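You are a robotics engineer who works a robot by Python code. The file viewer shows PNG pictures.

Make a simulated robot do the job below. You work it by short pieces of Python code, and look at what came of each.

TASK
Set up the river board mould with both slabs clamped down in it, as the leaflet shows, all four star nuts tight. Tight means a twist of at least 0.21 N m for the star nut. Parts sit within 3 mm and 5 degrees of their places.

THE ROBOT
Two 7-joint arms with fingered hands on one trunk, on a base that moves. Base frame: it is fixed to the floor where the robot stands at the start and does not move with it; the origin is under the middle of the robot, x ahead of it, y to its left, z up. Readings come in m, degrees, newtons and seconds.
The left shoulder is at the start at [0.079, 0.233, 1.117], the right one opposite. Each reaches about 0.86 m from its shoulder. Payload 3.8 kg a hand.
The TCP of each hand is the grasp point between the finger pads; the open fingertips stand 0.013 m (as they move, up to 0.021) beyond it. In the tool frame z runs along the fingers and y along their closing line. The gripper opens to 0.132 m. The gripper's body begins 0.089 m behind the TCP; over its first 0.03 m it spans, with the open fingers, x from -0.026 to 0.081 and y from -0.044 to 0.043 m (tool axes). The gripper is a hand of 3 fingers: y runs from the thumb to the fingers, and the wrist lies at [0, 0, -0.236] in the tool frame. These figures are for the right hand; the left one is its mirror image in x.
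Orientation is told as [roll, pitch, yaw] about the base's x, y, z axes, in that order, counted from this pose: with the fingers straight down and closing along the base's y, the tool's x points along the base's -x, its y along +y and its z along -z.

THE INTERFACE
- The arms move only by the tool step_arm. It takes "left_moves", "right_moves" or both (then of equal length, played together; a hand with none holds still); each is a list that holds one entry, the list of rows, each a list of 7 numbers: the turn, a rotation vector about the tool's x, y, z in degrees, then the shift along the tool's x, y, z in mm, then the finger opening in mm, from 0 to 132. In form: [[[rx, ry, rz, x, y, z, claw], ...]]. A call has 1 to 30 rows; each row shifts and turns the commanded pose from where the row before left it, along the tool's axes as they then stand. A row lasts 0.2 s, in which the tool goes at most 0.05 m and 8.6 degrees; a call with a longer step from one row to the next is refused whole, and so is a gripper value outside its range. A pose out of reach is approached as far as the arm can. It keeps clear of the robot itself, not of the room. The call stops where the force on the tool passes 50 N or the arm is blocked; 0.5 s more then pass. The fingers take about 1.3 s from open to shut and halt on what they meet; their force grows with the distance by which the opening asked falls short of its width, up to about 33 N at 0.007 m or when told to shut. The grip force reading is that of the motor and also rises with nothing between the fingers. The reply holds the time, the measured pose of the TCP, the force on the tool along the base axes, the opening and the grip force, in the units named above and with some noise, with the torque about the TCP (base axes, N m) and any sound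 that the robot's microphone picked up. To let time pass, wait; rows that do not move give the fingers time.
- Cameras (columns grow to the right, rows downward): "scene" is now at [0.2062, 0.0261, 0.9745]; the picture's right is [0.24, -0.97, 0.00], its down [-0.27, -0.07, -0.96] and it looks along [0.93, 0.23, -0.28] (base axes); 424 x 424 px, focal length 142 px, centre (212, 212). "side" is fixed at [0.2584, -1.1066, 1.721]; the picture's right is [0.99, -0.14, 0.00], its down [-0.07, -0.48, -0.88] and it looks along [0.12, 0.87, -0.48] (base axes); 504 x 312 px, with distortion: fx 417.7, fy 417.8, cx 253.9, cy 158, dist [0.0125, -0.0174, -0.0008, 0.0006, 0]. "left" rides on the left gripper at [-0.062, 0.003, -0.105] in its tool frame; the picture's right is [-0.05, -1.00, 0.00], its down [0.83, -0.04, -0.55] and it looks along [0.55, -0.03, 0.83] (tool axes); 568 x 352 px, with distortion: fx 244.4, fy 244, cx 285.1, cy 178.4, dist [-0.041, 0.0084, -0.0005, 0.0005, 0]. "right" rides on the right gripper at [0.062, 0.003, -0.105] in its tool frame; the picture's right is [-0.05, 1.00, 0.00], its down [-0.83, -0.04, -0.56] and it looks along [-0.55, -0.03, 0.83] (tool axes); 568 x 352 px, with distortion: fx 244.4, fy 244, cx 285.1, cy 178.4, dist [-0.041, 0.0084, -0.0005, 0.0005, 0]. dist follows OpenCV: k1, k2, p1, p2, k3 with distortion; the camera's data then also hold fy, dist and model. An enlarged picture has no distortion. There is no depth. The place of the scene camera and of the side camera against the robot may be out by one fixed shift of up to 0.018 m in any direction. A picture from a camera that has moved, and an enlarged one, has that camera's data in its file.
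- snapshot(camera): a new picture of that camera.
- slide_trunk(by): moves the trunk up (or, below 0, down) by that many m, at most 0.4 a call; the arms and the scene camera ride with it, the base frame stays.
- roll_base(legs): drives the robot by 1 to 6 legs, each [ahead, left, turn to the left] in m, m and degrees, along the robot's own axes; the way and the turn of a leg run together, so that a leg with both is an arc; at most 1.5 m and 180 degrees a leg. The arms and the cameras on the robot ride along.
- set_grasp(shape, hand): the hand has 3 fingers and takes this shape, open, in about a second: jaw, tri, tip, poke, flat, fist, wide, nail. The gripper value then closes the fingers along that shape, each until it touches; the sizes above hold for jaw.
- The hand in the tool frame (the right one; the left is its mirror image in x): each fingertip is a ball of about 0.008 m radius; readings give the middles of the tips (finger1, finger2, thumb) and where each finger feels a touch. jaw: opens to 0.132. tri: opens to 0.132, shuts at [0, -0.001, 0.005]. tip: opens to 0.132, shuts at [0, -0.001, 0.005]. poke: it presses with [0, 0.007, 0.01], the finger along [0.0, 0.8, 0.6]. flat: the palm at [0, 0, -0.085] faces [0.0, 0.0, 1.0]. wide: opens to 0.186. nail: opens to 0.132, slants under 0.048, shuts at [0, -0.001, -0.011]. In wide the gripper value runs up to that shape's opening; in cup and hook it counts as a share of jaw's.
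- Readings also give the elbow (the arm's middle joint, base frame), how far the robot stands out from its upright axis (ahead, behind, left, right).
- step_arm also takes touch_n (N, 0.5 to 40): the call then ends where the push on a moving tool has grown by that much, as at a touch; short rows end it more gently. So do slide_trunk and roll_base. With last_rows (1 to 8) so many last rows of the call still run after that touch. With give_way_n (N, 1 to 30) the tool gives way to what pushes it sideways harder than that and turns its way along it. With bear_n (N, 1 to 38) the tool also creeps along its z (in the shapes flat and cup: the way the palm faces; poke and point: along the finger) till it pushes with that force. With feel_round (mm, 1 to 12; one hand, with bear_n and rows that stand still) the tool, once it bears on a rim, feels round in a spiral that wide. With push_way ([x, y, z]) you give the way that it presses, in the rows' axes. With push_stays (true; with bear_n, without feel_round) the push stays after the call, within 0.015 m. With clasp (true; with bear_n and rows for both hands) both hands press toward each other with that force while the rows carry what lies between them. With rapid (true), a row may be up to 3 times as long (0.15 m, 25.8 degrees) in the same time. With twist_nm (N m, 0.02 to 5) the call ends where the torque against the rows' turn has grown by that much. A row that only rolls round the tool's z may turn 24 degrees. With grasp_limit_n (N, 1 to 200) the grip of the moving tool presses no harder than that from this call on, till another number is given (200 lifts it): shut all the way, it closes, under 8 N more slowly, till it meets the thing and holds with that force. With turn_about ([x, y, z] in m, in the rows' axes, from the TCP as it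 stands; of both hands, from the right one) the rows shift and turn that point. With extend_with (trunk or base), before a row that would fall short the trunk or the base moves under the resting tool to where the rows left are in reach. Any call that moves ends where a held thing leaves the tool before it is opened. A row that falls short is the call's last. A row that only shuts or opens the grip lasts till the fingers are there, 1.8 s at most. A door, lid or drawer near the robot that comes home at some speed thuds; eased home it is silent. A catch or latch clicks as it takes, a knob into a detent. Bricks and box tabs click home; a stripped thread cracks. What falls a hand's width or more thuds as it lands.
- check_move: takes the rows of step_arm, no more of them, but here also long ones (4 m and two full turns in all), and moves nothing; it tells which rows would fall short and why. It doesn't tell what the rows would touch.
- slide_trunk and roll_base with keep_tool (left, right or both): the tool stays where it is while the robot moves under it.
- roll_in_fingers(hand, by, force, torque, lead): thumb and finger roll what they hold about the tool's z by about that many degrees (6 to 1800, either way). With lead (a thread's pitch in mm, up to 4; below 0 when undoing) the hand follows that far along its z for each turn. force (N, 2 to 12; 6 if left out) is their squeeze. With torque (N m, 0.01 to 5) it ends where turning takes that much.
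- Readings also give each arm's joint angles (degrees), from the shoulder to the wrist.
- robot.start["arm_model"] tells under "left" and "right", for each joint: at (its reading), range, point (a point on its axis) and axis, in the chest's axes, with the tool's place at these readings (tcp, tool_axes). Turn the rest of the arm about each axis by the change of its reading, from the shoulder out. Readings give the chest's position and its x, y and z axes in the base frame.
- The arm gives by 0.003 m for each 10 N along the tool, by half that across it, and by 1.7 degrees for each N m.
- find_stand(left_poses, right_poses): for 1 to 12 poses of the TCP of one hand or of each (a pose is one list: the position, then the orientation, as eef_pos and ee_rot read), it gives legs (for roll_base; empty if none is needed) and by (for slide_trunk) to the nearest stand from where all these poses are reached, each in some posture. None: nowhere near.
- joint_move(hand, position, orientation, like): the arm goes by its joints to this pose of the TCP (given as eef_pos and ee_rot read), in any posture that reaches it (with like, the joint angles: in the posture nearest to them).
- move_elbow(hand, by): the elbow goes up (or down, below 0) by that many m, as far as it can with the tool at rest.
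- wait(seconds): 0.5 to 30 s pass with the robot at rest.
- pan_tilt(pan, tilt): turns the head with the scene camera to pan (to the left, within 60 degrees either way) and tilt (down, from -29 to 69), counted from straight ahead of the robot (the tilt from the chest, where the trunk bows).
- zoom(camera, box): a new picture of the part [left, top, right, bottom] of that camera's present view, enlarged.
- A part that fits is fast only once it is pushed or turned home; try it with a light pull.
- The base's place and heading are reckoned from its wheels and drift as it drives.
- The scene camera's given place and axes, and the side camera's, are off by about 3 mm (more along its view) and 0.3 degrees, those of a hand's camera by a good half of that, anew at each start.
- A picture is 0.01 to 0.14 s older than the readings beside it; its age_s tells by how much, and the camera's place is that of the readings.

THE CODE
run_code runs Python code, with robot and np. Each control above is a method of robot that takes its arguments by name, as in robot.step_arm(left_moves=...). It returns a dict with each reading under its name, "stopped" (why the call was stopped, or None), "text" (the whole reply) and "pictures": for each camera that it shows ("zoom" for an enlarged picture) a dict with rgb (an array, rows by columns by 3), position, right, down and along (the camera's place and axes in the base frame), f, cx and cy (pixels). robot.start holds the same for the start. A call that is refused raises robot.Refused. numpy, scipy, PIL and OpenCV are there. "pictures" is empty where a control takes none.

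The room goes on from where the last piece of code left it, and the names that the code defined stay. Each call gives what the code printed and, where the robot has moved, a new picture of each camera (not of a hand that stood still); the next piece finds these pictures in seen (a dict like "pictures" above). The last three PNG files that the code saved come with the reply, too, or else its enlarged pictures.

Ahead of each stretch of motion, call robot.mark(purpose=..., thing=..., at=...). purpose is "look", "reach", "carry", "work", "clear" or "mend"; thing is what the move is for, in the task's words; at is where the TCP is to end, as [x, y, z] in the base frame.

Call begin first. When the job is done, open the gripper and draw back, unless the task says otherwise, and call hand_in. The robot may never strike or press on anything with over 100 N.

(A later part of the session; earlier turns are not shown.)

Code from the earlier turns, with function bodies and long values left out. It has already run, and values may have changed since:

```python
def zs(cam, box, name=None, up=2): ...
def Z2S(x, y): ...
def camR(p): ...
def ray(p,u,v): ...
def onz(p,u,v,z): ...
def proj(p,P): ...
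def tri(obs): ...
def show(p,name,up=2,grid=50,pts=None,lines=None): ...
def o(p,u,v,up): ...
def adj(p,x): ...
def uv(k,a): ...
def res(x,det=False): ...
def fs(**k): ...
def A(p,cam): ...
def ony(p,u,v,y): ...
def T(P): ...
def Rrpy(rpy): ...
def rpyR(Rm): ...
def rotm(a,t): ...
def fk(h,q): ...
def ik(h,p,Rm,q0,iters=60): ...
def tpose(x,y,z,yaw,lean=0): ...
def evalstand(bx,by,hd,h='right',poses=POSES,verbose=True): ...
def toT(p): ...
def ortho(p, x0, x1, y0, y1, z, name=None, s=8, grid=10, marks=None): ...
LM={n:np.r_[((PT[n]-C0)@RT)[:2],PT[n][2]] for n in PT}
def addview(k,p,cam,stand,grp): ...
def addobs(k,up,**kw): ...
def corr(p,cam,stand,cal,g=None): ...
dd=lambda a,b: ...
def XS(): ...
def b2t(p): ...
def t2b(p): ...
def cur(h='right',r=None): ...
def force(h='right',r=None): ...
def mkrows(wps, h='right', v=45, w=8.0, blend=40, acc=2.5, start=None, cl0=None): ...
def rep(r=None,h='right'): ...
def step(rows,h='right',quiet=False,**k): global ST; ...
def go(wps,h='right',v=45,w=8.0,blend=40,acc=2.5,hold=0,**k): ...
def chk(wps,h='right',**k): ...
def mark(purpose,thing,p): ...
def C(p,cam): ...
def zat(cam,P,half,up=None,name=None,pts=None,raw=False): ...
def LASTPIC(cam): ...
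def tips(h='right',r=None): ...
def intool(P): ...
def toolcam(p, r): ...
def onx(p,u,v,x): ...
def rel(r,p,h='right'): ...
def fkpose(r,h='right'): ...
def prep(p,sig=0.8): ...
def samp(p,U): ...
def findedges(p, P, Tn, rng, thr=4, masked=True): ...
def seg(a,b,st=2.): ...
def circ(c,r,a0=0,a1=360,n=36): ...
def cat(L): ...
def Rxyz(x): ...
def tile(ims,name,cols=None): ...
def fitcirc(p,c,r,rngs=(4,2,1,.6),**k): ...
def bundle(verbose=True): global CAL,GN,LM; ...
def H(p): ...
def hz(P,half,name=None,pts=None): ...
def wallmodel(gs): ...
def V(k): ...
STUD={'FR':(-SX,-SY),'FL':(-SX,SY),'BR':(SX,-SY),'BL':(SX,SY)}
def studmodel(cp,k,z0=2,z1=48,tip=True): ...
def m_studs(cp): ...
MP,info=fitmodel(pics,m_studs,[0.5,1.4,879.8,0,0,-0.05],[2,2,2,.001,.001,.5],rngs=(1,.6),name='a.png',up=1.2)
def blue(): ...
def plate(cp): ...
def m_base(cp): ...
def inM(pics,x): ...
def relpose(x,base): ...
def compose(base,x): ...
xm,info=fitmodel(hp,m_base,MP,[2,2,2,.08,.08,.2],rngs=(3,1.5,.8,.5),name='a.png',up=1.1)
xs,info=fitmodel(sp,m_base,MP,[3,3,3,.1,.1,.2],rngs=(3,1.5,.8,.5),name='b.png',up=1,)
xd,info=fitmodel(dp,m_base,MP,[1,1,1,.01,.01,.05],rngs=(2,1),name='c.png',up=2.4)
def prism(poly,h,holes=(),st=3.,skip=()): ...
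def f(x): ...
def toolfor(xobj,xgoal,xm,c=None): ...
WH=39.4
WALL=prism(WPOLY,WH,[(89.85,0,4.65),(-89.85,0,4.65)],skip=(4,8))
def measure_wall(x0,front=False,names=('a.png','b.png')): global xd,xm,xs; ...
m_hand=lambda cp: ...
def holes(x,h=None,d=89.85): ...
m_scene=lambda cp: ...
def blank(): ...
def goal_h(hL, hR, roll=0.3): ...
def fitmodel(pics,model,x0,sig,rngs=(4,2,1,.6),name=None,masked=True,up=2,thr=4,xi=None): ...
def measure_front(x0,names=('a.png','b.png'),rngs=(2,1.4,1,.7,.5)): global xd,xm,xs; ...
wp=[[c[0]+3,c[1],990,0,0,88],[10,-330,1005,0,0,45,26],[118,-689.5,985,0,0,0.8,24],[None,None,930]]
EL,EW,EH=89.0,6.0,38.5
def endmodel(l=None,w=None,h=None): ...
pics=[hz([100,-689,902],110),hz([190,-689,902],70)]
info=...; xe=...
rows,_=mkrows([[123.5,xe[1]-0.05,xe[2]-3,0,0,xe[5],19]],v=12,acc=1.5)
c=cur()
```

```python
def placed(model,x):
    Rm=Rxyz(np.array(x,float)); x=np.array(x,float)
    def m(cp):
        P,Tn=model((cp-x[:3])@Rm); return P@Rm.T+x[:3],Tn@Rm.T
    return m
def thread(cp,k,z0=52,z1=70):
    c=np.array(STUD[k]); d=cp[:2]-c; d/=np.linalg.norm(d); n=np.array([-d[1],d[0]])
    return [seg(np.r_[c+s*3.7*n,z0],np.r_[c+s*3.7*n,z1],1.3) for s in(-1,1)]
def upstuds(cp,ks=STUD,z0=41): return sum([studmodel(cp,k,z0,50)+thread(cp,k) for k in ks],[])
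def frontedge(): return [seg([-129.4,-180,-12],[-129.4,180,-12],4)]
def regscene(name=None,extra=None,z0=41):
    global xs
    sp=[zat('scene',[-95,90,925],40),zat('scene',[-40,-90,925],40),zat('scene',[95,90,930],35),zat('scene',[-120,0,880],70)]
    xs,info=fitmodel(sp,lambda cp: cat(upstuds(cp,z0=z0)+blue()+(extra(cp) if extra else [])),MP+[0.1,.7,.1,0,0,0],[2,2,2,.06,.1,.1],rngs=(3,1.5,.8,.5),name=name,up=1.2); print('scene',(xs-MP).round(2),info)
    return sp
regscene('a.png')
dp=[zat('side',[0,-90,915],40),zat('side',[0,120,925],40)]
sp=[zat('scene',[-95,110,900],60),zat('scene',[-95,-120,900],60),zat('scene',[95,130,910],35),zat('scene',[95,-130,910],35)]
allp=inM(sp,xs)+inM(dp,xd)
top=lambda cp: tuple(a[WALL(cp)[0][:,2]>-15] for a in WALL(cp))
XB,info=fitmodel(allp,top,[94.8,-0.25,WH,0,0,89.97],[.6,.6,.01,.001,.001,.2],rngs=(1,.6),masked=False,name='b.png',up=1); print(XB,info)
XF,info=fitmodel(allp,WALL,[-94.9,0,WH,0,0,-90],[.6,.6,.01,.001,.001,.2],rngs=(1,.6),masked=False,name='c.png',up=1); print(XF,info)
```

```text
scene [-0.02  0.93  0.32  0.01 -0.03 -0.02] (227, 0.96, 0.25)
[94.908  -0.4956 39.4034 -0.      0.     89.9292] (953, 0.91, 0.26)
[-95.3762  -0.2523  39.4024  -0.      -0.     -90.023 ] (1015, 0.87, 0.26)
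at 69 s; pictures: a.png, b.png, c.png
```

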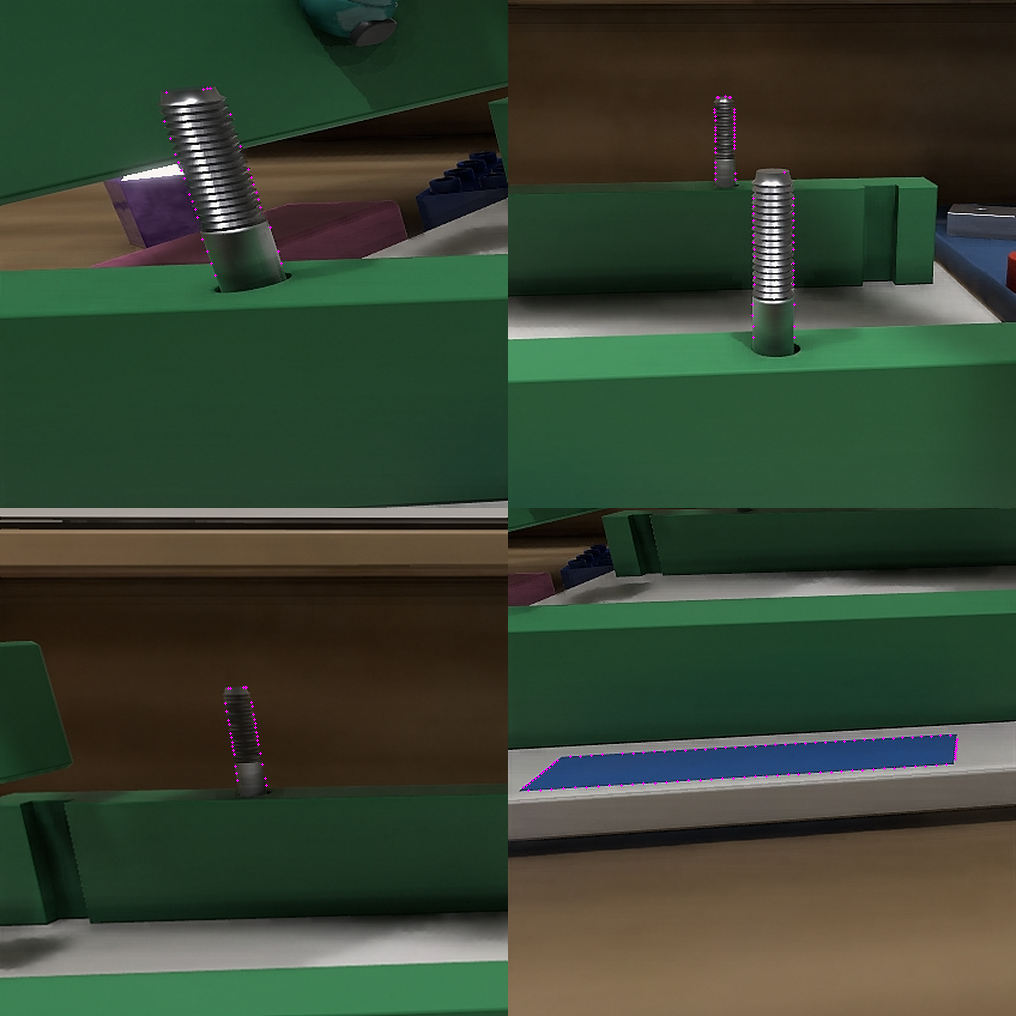

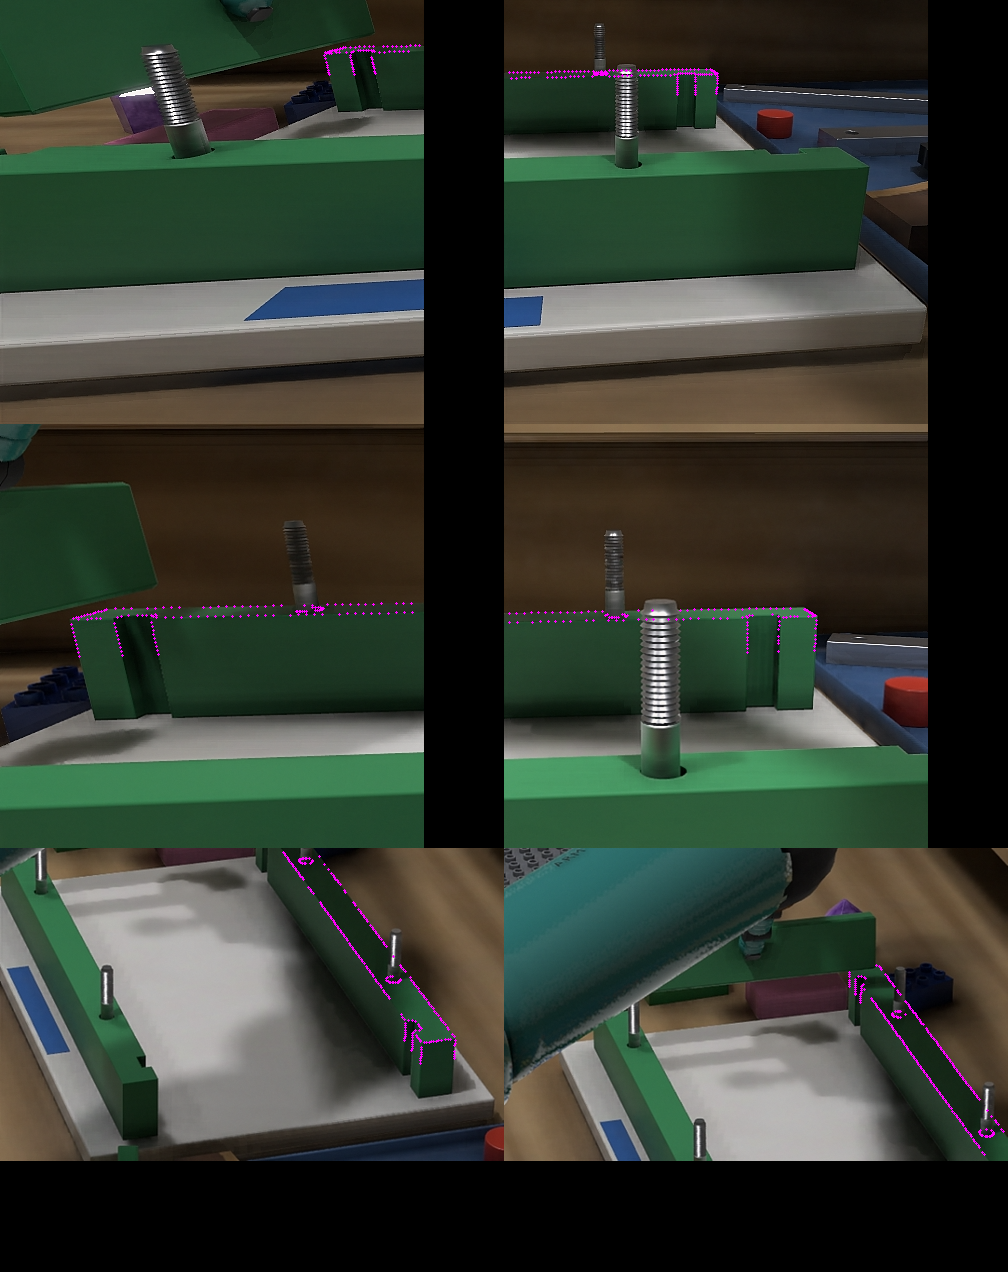

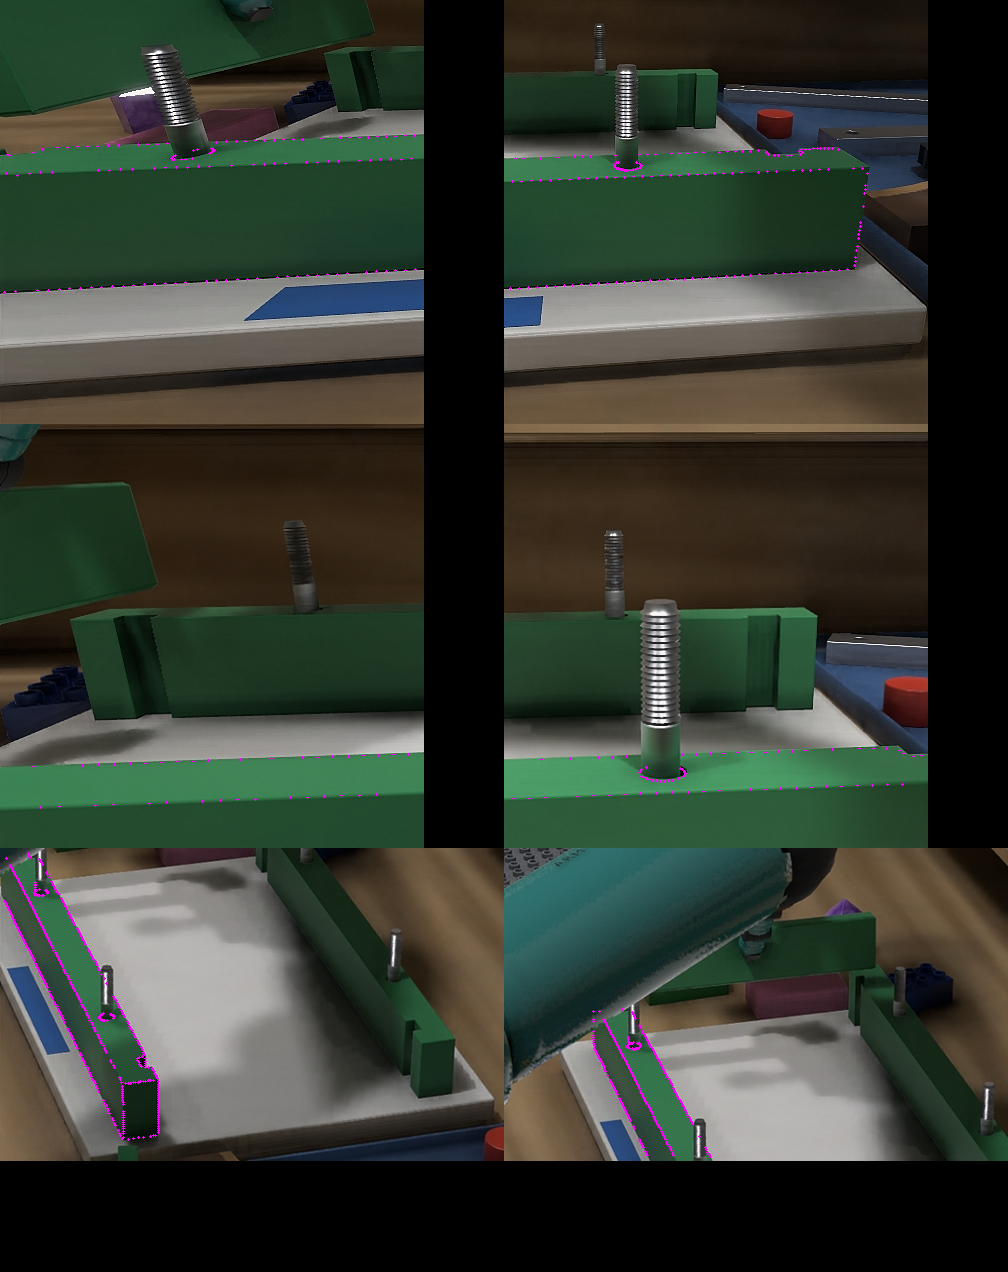

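```python
def extr(l=89.,w=6.,h=38.5,c=1.0):
    sec=np.array([(-w+c,0),(w-c,0),(w,-c),(w,-h+c),(w-c,-h),(-w+c,-h),(-w,-h+c),(-w,-c)]); d=np.roll(sec,-1,0)-sec; nr=np.stack([-d[:,1],d[:,0]],1)
    def m(cp):
        vis=((cp[1:]-sec)*nr).sum(1)>0; L=[]
        for i in range(8):
            if vis[i]!=vis[i-1]: L.append(seg(np.r_[-l+1,sec[i]],np.r_[l-1,sec[i]],2.5))
            if i%2==0 and np.linalg.norm(d[i])>3 or np.linalg.norm(d[i])>3:
                for s in(-1,1):
                    ev=cp[0]*s>l
                    if vis[i]!=ev or (vis[i] and ev): L.append(seg(np.r_[s*l,sec[i]],np.r_[s*l,sec[(i+1)%8]],1))
        return cat(L)
    return m
END=extr()
def topof(model,zmin=-15):
    def m(cp):
        P,Tn=model(cp); k=P[:,2]>zmin; return P[k],Tn[k]
    return m
def reghand(hp,mh,name=None,x0=None):
    global xm
    xm,info=fitmodel(hp,mh,MP+[1.8,1.4,1.2,0,0,0] if x0 is None else x0,[2,2,2,.04,.04,.15],rngs=(4,3,2,1,.5),name=name,up=1,masked=True); print('hand',(xm-MP).round(2),info)
def measure_end(x0,s,names=('a.png','b.png'),rngs=(2,1.4,1,.7,.5)):
    P=compose(MP,x0)[:3]
    hp=[hz([95,150*s,915],55),hz([95,90*s,935],50),hz([20,184*s,880],110),hz([95,-60*s,925],70)]
    reghand(hp,lambda cp: cat([placed(WALL,XB)(cp)]+upstuds(cp,['BL','BR'])+[l for l in plate(cp) if abs(l[1][0,0])>.9]),names[1])
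    regscene()
    hw=[hz(P+[-10,0,0],110),hz(P+[70,0,0],55)]
    sw=[zat('scene',P+[-70,0,-20],55),zat('scene',P+[60,0,-20],40)]
    dw=[zat('side',P+[0,0,-20],35)]
    x,info=fitmodel(inM(hw,xm)+inM(sw,xs)+inM(dw,xd),END,x0,[3,3,3,2,2,2],rngs=rngs,name=names[0],up=1.1,masked=False); print('end',x.round(2),info)
    print('ends bottom',holes(x,38.5,89).round(2).tolist())
    if not any(names): blank()
    return x
c=cur(); hw=[hz(c[:3]+[-10,0,3],110),hz(c[:3]+[70,0,3],55)]
x0,info=fitmodel(hw,END,[c[0]+3.5,c[1],c[2]+3,0,0,c[5]],[2,2,1,.1,.5,2],rngs=(5,3,2,1,.5),masked=False); print(x0,info)
xe=measure_end(relpose(x0,MP+[1.8,1.5,1.2,0,0,0]),1,rngs=(3,2,1.4,1,.7,.5))
```

```text
[  6.6586 155.509  968.6738  -0.0027  -0.089   -0.3113] (99, 0.92, 0.13)
hand [-0.04  1.07  1.72 -0.02  0.01  0.07] (344, 0.82, 0.37)
scene [-0.02  0.93  0.32  0.02 -0.04 -0.01] (242, 0.93, 0.25)
end [  6.46 153.09  87.77  -3.73   0.3   -0.42] (485, 0.87, 0.35)
ends bottom [[-82.75, 151.24, 49.82], [95.24, 149.94, 48.89]]
at 69 s; pictures: b.png, a.png
```

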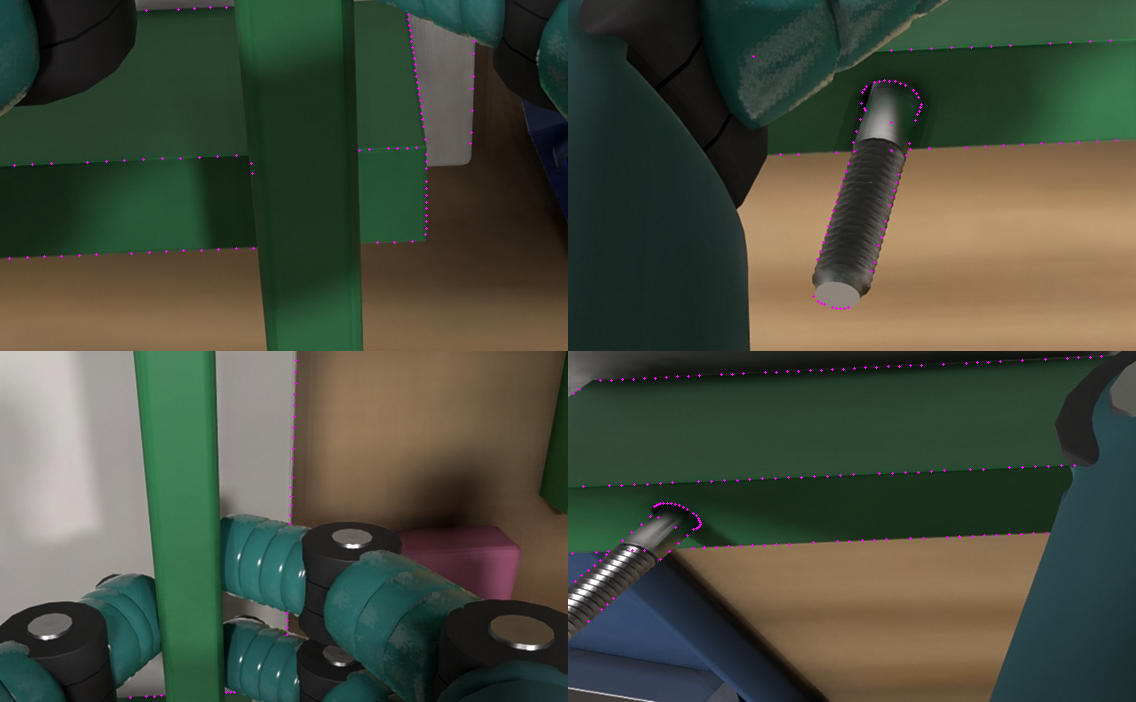

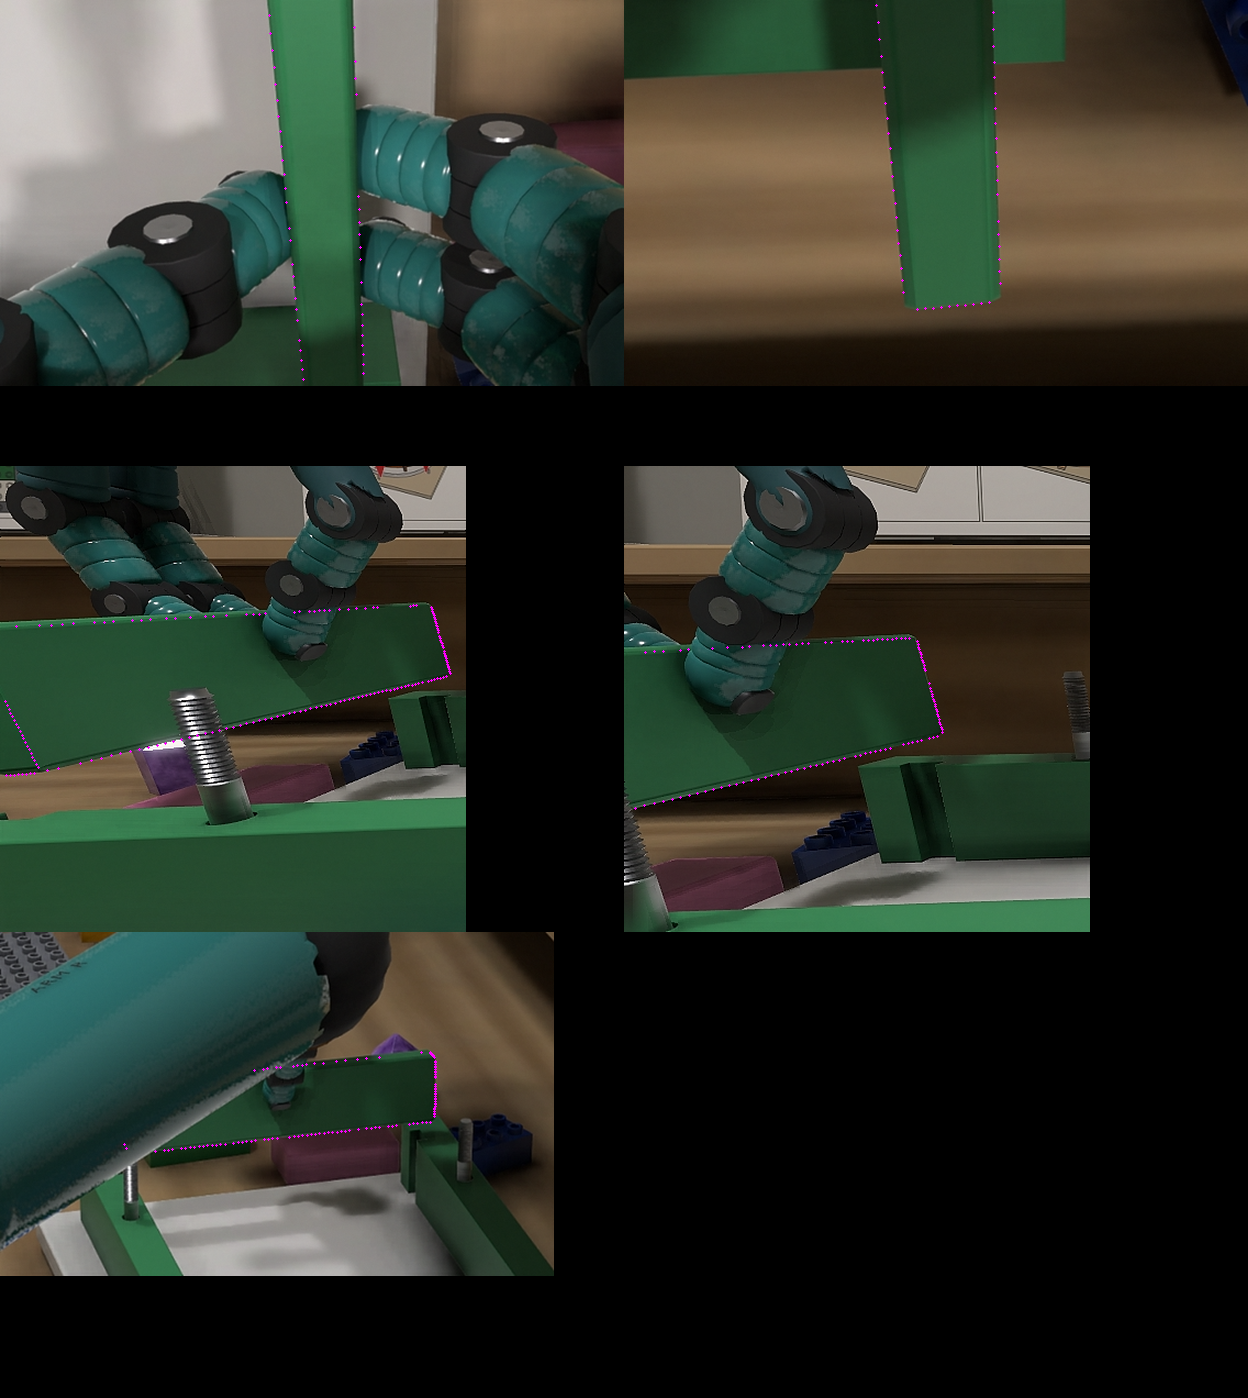

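```python
goal=np.array([-0.2,149.25,38.5+42,0,0,-0.08]); t=toolfor(xe,goal,xm); print(t)
go([t],v=4,w=1.5,acc=0)
for h,cc in((38.5,1),(39.4,1),(39.4,1.4)):
    END=extr(h=h,c=cc); print(h,cc); x=measure_end(goal+[0,0,h-38.5,0,0,0],1,names=('a.png',None))
```

```text
[ -3.5676 151.9449 957.3116   3.7312  -0.1893  -0.2048]
t 70.2 pose [ -2.9 151.2 957.    3.4  -0.4   0.1] F [-0.8 -0.7 -0.2] M [0.02, 0.03, -0.01] w 0.0112 gf 32.9 q [122.  16. -70.  65.  94. -93.  -5.] elb [ -57. -157. 1157.] stop None ["right joints allow a turn about the tool's z of: [180.0, -160.0]"] [('right_touch', [[0.0124, 0.0061, 0.0041], [-0.0123, 0.0063, 0.0032], [0.0002, -0.0068, 0.0023]])]
38.5 1
hand [-0.59  1.2   1.51  0.01  0.01 -0.09] (283, 0.87, 0.28)
scene [ 0.28  0.74  0.2   0.02 -0.03  0.01] (235, 0.91, 0.28)
end [  0.71 148.17  80.35   0.95  -0.07   0.15] (420, 0.85, 0.42)
ends bottom [[-88.25, 148.58, 41.75], [89.75, 149.04, 41.95]]
39.4 1
hand [-0.59  1.2   1.5   0.01  0.01 -0.09] (300, 0.86, 0.29)
scene [ 0.25  0.73  0.2   0.02 -0.02  0.01] (236, 0.88, 0.3)
end [  0.72 148.16  81.39   1.01  -0.17   0.13] (464, 0.82, 0.37)
ends bottom [[-88.17, 148.64, 42.64], [89.83, 149.03, 43.16]]
39.4 1.4
hand [-0.6   1.2   1.51  0.01  0.01 -0.09] (303, 0.85, 0.29)
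scene [ 0.28  0.74  0.21  0.02 -0.03  0.01] (238, 0.89, 0.29)
end [  0.67 148.16  81.42   0.93  -0.17   0.14] (451, 0.84, 0.31)
ends bottom [[-88.22, 148.57, 42.66], [89.78, 149.0, 43.18]]
at 70 s; pictures: scene, right, side, a.png
```

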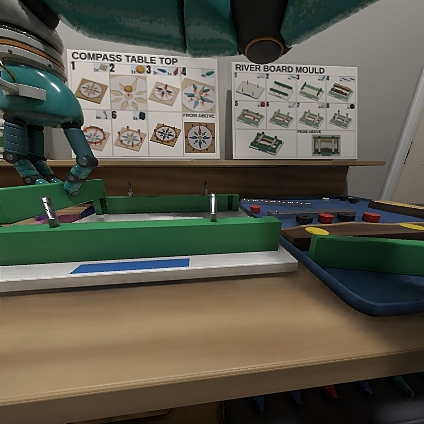

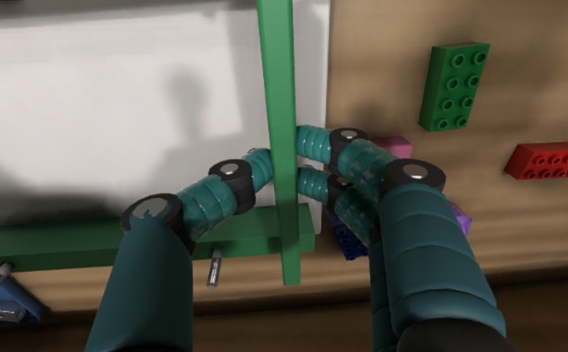

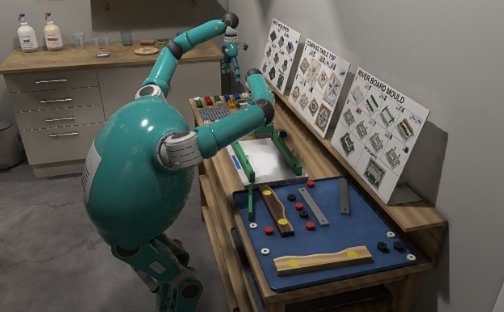

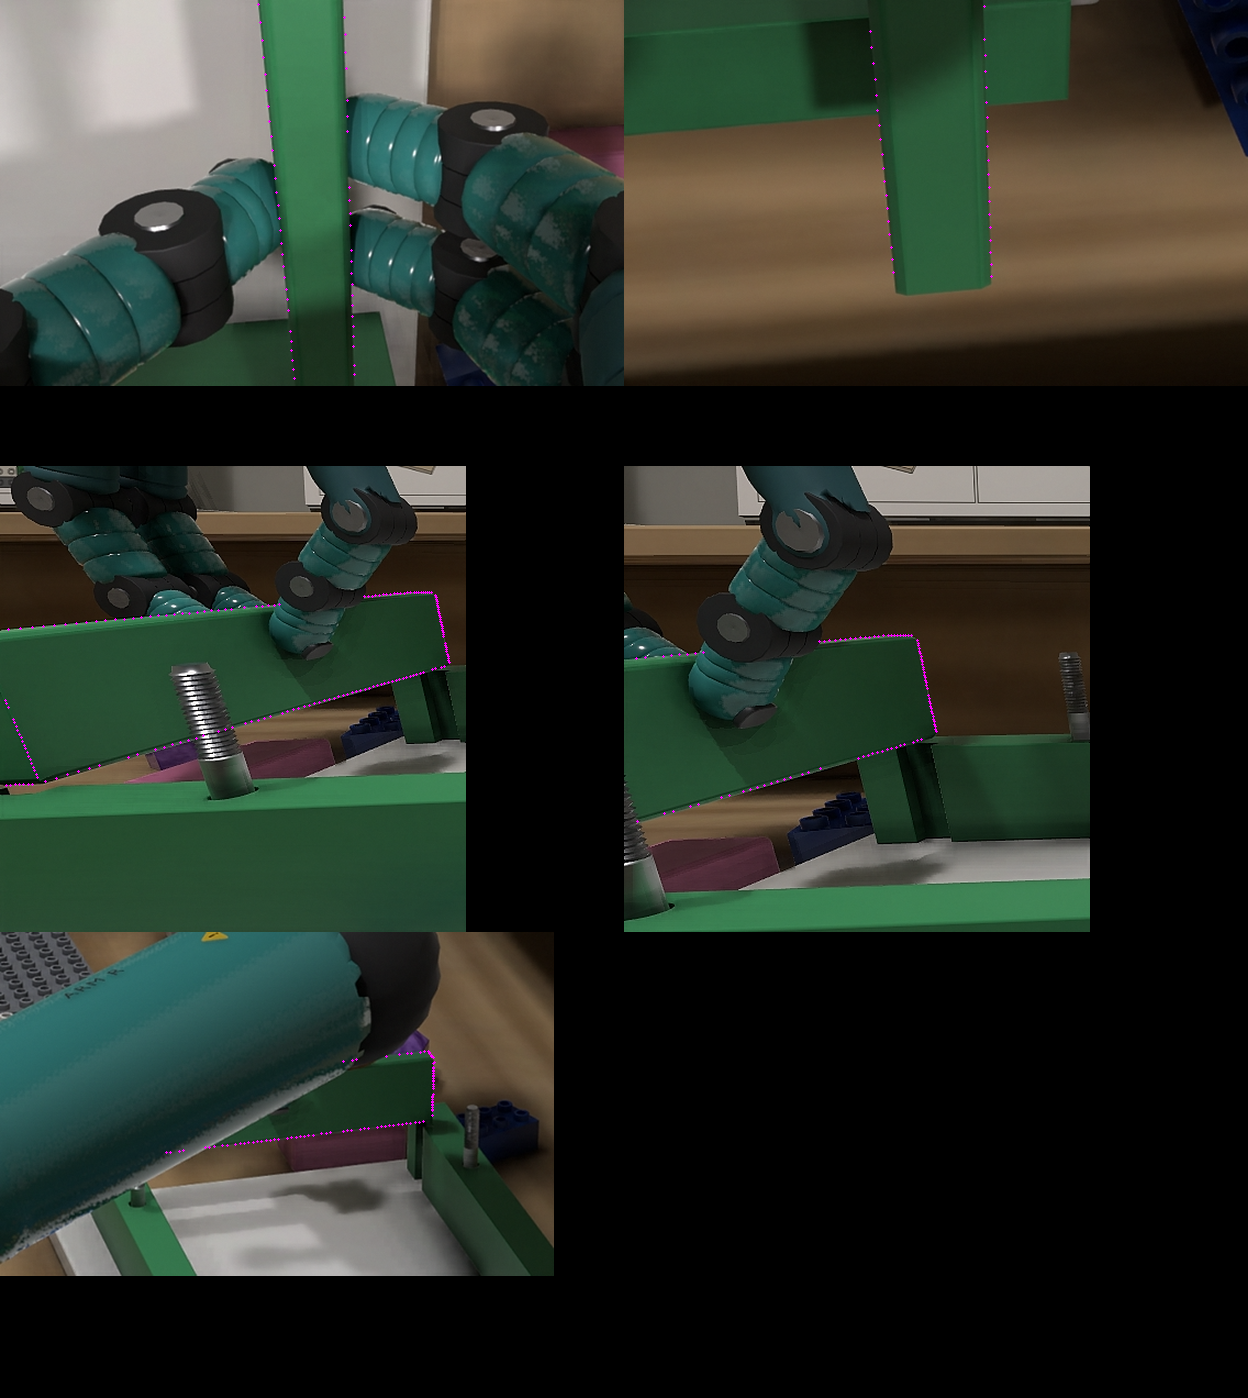

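```python
END=extr(h=38.8,c=1.2); xe=np.array([0.7,148.17,80.7,0.8,-0.1,0.14])
t1=toolfor(xe,[-0.3,149.25,38.8+41,0.3,0,-0.05],xm); t2=t1-[0,0,6,0,0,0]; t3=t1-[0,0,43,0,0,0]
rows,_=mkrows([t1],v=2,acc=0); rows1,_=mkrows([t2],v=1.5,acc=0,start=t1); rows2,_=mkrows([t3],v=4.5,acc=0,start=t2)
z0=cur()[2]; r=step(rows+rows1+rows2,touch_n=4)
xe=measure_end(np.array([-0.3,149.25,80.7+cur()[2]-z0,0,0,0]),1,names=('a.png',None))
```

```text
t 73.9 pose [ -3.7 152.7 914.5   3.4  -0.4   0.1] F [-0.1 -0.5  0.2] M [0.01, 0.05, -0.02] w 0.0113 gf 33.1 q [118.  15. -72.  66.  92. -90.  -4.] elb [ -57. -154. 1138.] stop stopped in row 14 (right hand): the force on the tool changed by as much as was asked; the commanded pose now lies on the row's line, as far along as the tool got ["right joints allow a turn about the tool's z of: [180.0, -160.0]", "stopped in row 14 (right hand): the force on the tool changed by as much as was asked; the commanded pose now lies on the row's line, as far along as the tool got"] [('right_touch', [[0.0119, 0.0063, 0.0043], [-0.0124, 0.0056, 0.0039], [-0.0004, -0.0056, 0.0027]])]
hand [ 0.04  1.26  0.72 -0.    0.    0.02] (223, 0.82, 0.24)
scene [0.27 0.83 0.07 0.03 0.01 0.  ] (230, 0.87, 0.25)
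end [ -1.92 149.53  39.54  -0.72   0.1    0.1 ] (380, 0.79, 0.4)
ends bottom [[-90.99, 148.88, 1.19], [87.01, 149.2, 0.89]]
at 74 s; pictures: scene, right, side, a.png
```

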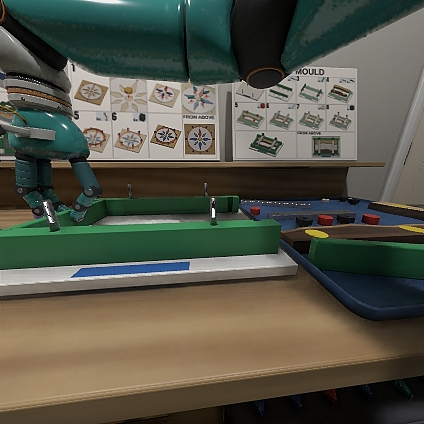

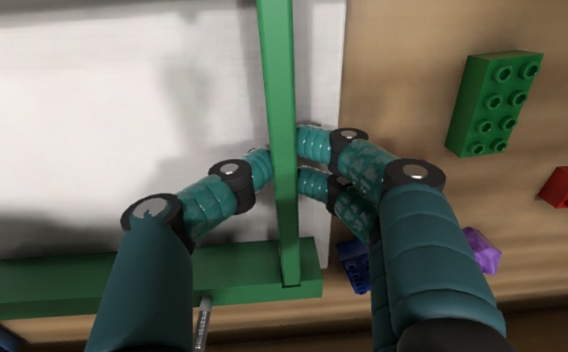

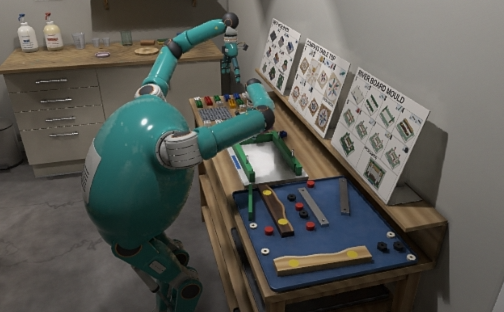

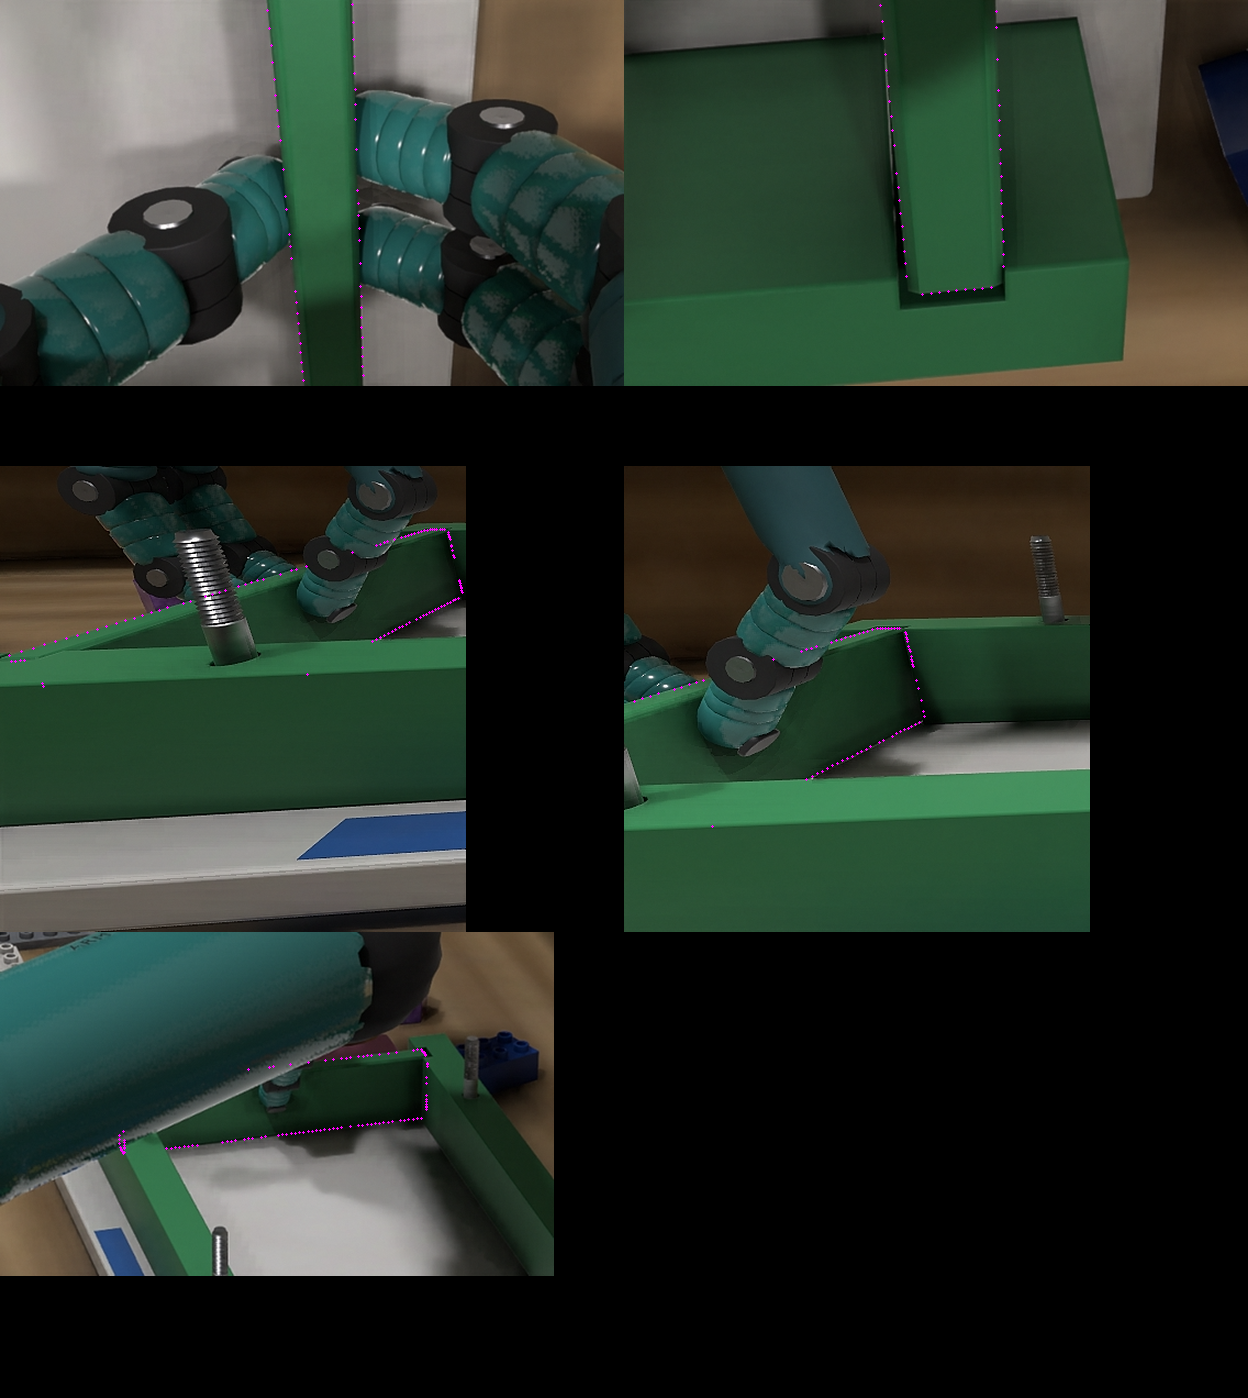

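```python
c=cur()
print((LM['E1_r_f']+LM['E1_r_b']+LM['E1_l_f']+LM['E1_l_b'])*250, np.degrees(np.arctan2(*(LM['E1_l_f']+LM['E1_l_b']-LM['E1_r_f']-LM['E1_r_b'])[[1,0]])))
for tgt in ([-137,-297,898,0,0,75],[-132,-278,898,0,0,75],[-137,-297,898,0,-20,75],[-137,-297,898,0,20,75],[-64,-350,880,0,0,90]):
    print(tgt); chk([[c[0],c[1],1000,0,0,0],[-40,-150,1000,0,0,50],tgt[:2]+[990]+tgt[3:],tgt])
```

```text
[-136.8931 -297.1575  901.5085] 75.0962497762332
[-137, -297, 898, 0, 0, 75]
17 right hand would fall short: row 15, 16 (row 15: joint 4, 6 at its end (1 is at the shoulder); short by 0.044 m and 1.0 degrees; another posture of the arm reaches the last pose; with extend_with the robot looks for a place from which the rows are in reach)
right fingertips at the last pose, as now bent (base frame): [[0.393, 0.098, 0.897], [0.396, 0.122, 0.896], [0.416, 0.107, 0.899]]
[-132, -278, 898, 0, 0, 75]
16 right hand would fall short: row 14, 15, 16 (row 14: joint 4, 6 at its end (1 is at the shoulder); short by 0.034 m and 1.0 degrees; another posture of the arm reaches the last pose; with extend_with the robot looks for a place from which the rows are in reach)
right fingertips at the last pose, as now bent (base frame): [[0.395, 0.117, 0.896], [0.399, 0.141, 0.896], [0.419, 0.127, 0.898]]
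[-137, -297, 898, 0, -20, 75]
17 right hand would fall short: row 15, 16 (row 15: joint 4 at its end (1 is at the shoulder); short by 0.022 m and 1.0 degrees; the last pose is in reach with the trunk moved by 0.05 m; with extend_with the robot looks for a place from which the rows are in reach)
right fingertips at the last pose, as now bent (base frame): [[0.393, 0.1, 0.893], [0.396, 0.122, 0.901], [0.417, 0.108, 0.898]]
[-137, -297, 898, 0, 20, 75]
17 every row is in reach
right fingertips at the last pose, as now bent (base frame): [[0.393, 0.097, 0.901], [0.396, 0.12, 0.893], [0.416, 0.106, 0.899]]
[-64, -350, 880, 0, 0, 90]
18 every row is in reach
right fingertips at the last pose, as now bent (base frame): [[0.476, 0.052, 0.878], [0.472, 0.076, 0.878], [0.496, 0.067, 0.88]]
at 74 s; pictures: scene, side
```

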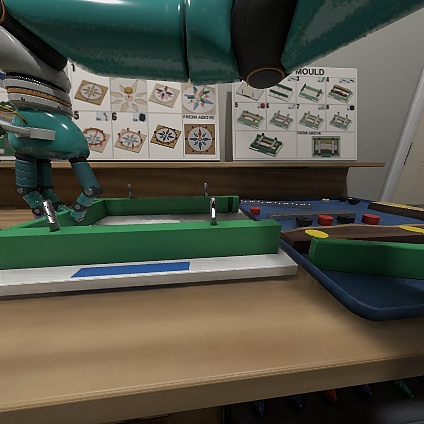

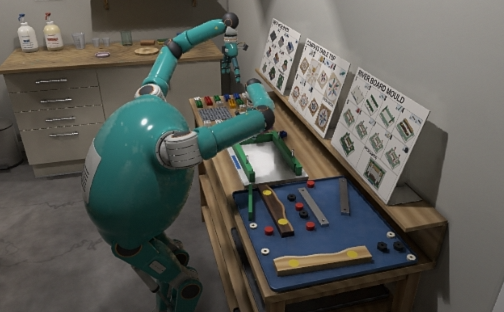

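```python
rows,_=mkrows([c+[1.2,0,0,0,0,0]],v=2,acc=0)
mark("clear","end wall",[c[0],c[1],965])
step(rows+[[0,0,0,0,0,0,28]],quiet=True)
ST=robot.slide_trunk(by=0.05); rep(); print(ST['chest position'],ST['chest axes'],ST['trunk travel left (down, up)'],cur('left'))
c=cur()
for tgt in ([-137,-297,898,0,0,75],[-158,-415,868,0,0,30],[95,90,960,0,0,40],[255,-684,872,0,-45,0],[62,0,905,0,0,90]):
    print(tgt); chk([[c[0],c[1],1000,0,0,0],[-40,-150,1000,0,0,30],tgt[:2]+[990]+tgt[3:],tgt],w=8.5,v=49)
```

```text
t 76.4 pose [ -2.9 152.7 963.2   3.1  -0.2  -0.1] F [0.3 0.9 0.8] M [-0.01, 0.05, -0.01] w 0.0278 gf 0.0 q [  99.    3.  -49.   55.   68. -102.  -14.] elb [-102. -133. 1134.] stop None [] []
[0.0604, 0.2848, 1.1602] [[0.9252, 0.2911, -0.2433], [-0.3002, 0.9539, -0.0002], [0.232, 0.0732, 0.9699]] [-0.456, 0.026] [ -55.5372  334.8825 1196.2      -0.1       0.1       9.7682]
[-137, -297, 898, 0, 0, 75]
16 every row is in reach
right fingertips at the last pose, as now bent (base frame): [[0.384, 0.099, 0.894], [0.387, 0.123, 0.894], [0.431, 0.105, 0.895]]
[-158, -415, 868, 0, 0, 30]
18 every row is in reach
right fingertips at the last pose, as now bent (base frame): [[0.38, -0.002, 0.864], [0.399, 0.013, 0.864], [0.417, -0.03, 0.865]]
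[95, 90, 960, 0, 0, 40]
15 every row is in reach
right fingertips at the last pose, as now bent (base frame): [[0.56, 0.529, 0.956], [0.576, 0.547, 0.956], [0.602, 0.508, 0.957]]
[255, -684, 872, 0, -45, 0]
24 every row is in reach
right fingertips at the last pose, as now bent (base frame): [[0.84, -0.201, 0.861], [0.857, -0.198, 0.878], [0.854, -0.244, 0.87]]
[62, 0, 905, 0, 0, 90]
18 every row is in reach
right fingertips at the last pose, as now bent (base frame): [[0.544, 0.415, 0.901], [0.541, 0.439, 0.901], [0.587, 0.433, 0.902]]
at 76 s; pictures: scene, right, left, side
```

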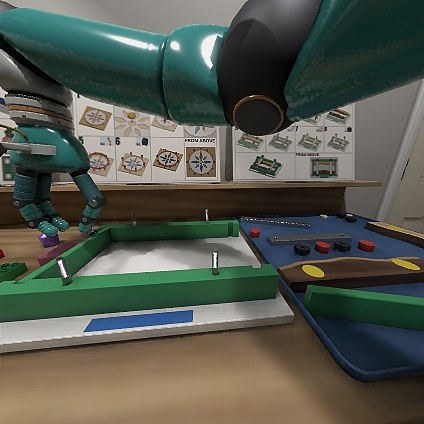

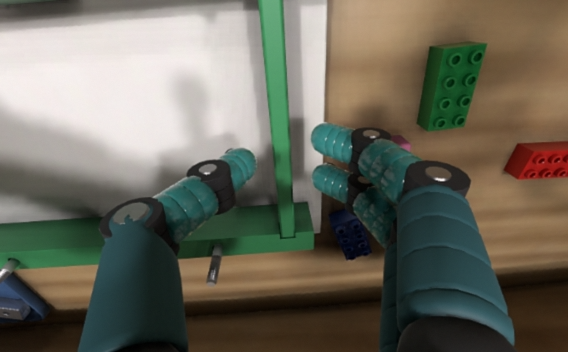

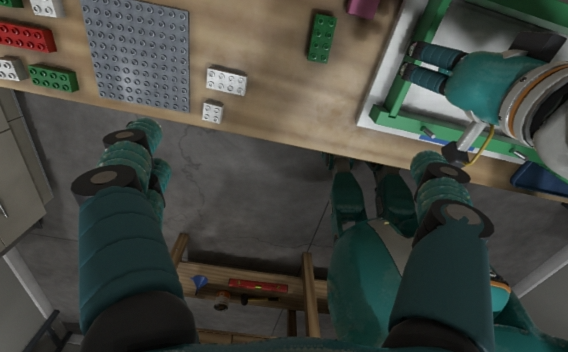

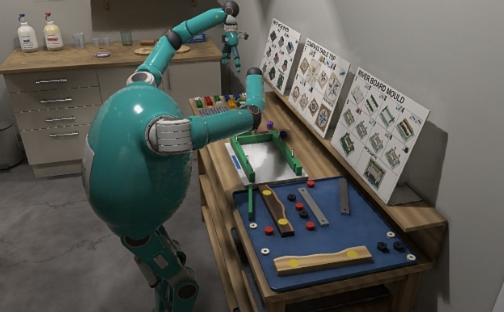

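```python
mark("reach","second end wall",[-137,-297,897])
go([[c[0],c[1]-10,1000,0,0,0],[-40,-150,1000,0,0,50],[-136.9,-297.2,985,0,0,75.1,26],[None,None,930]],blend=[25,80,40])
c=cur(); u=np.array([np.cos(np.radians(75)),np.sin(np.radians(75)),0])
pics=[hz(np.r_[c[:2],902]-15*u,110),hz(np.r_[c[:2],902]+65*u,60)]
xe,info=fitmodel(pics,END,[-136.9,-297.2,902.8,0,0,75.1],[3,3,1,.01,.01,1],rngs=(4,2,1,.6),name='a.png',up=1.2,masked=False); print(xe,info)
```

```text
t 80.7 pose [-137.8 -298.   930.2    0.1   -0.2   75.2] F [0.9 0.1 0.3] M [0.02, -0.01, -0.03] w 0.027 gf 0.0 q [  37.   69.  -11.  144.   88. -111.  -85.] elb [-218. -567. 1057.] stop None ["right joints allow a turn about the tool's z of: [250.0, -80.0]"] []
[-135.6011 -297.1725  901.9489    0.        0.       75.1414] (113, 0.97, 0.17)
at 81 s; pictures: scene, right, side, a.png
```

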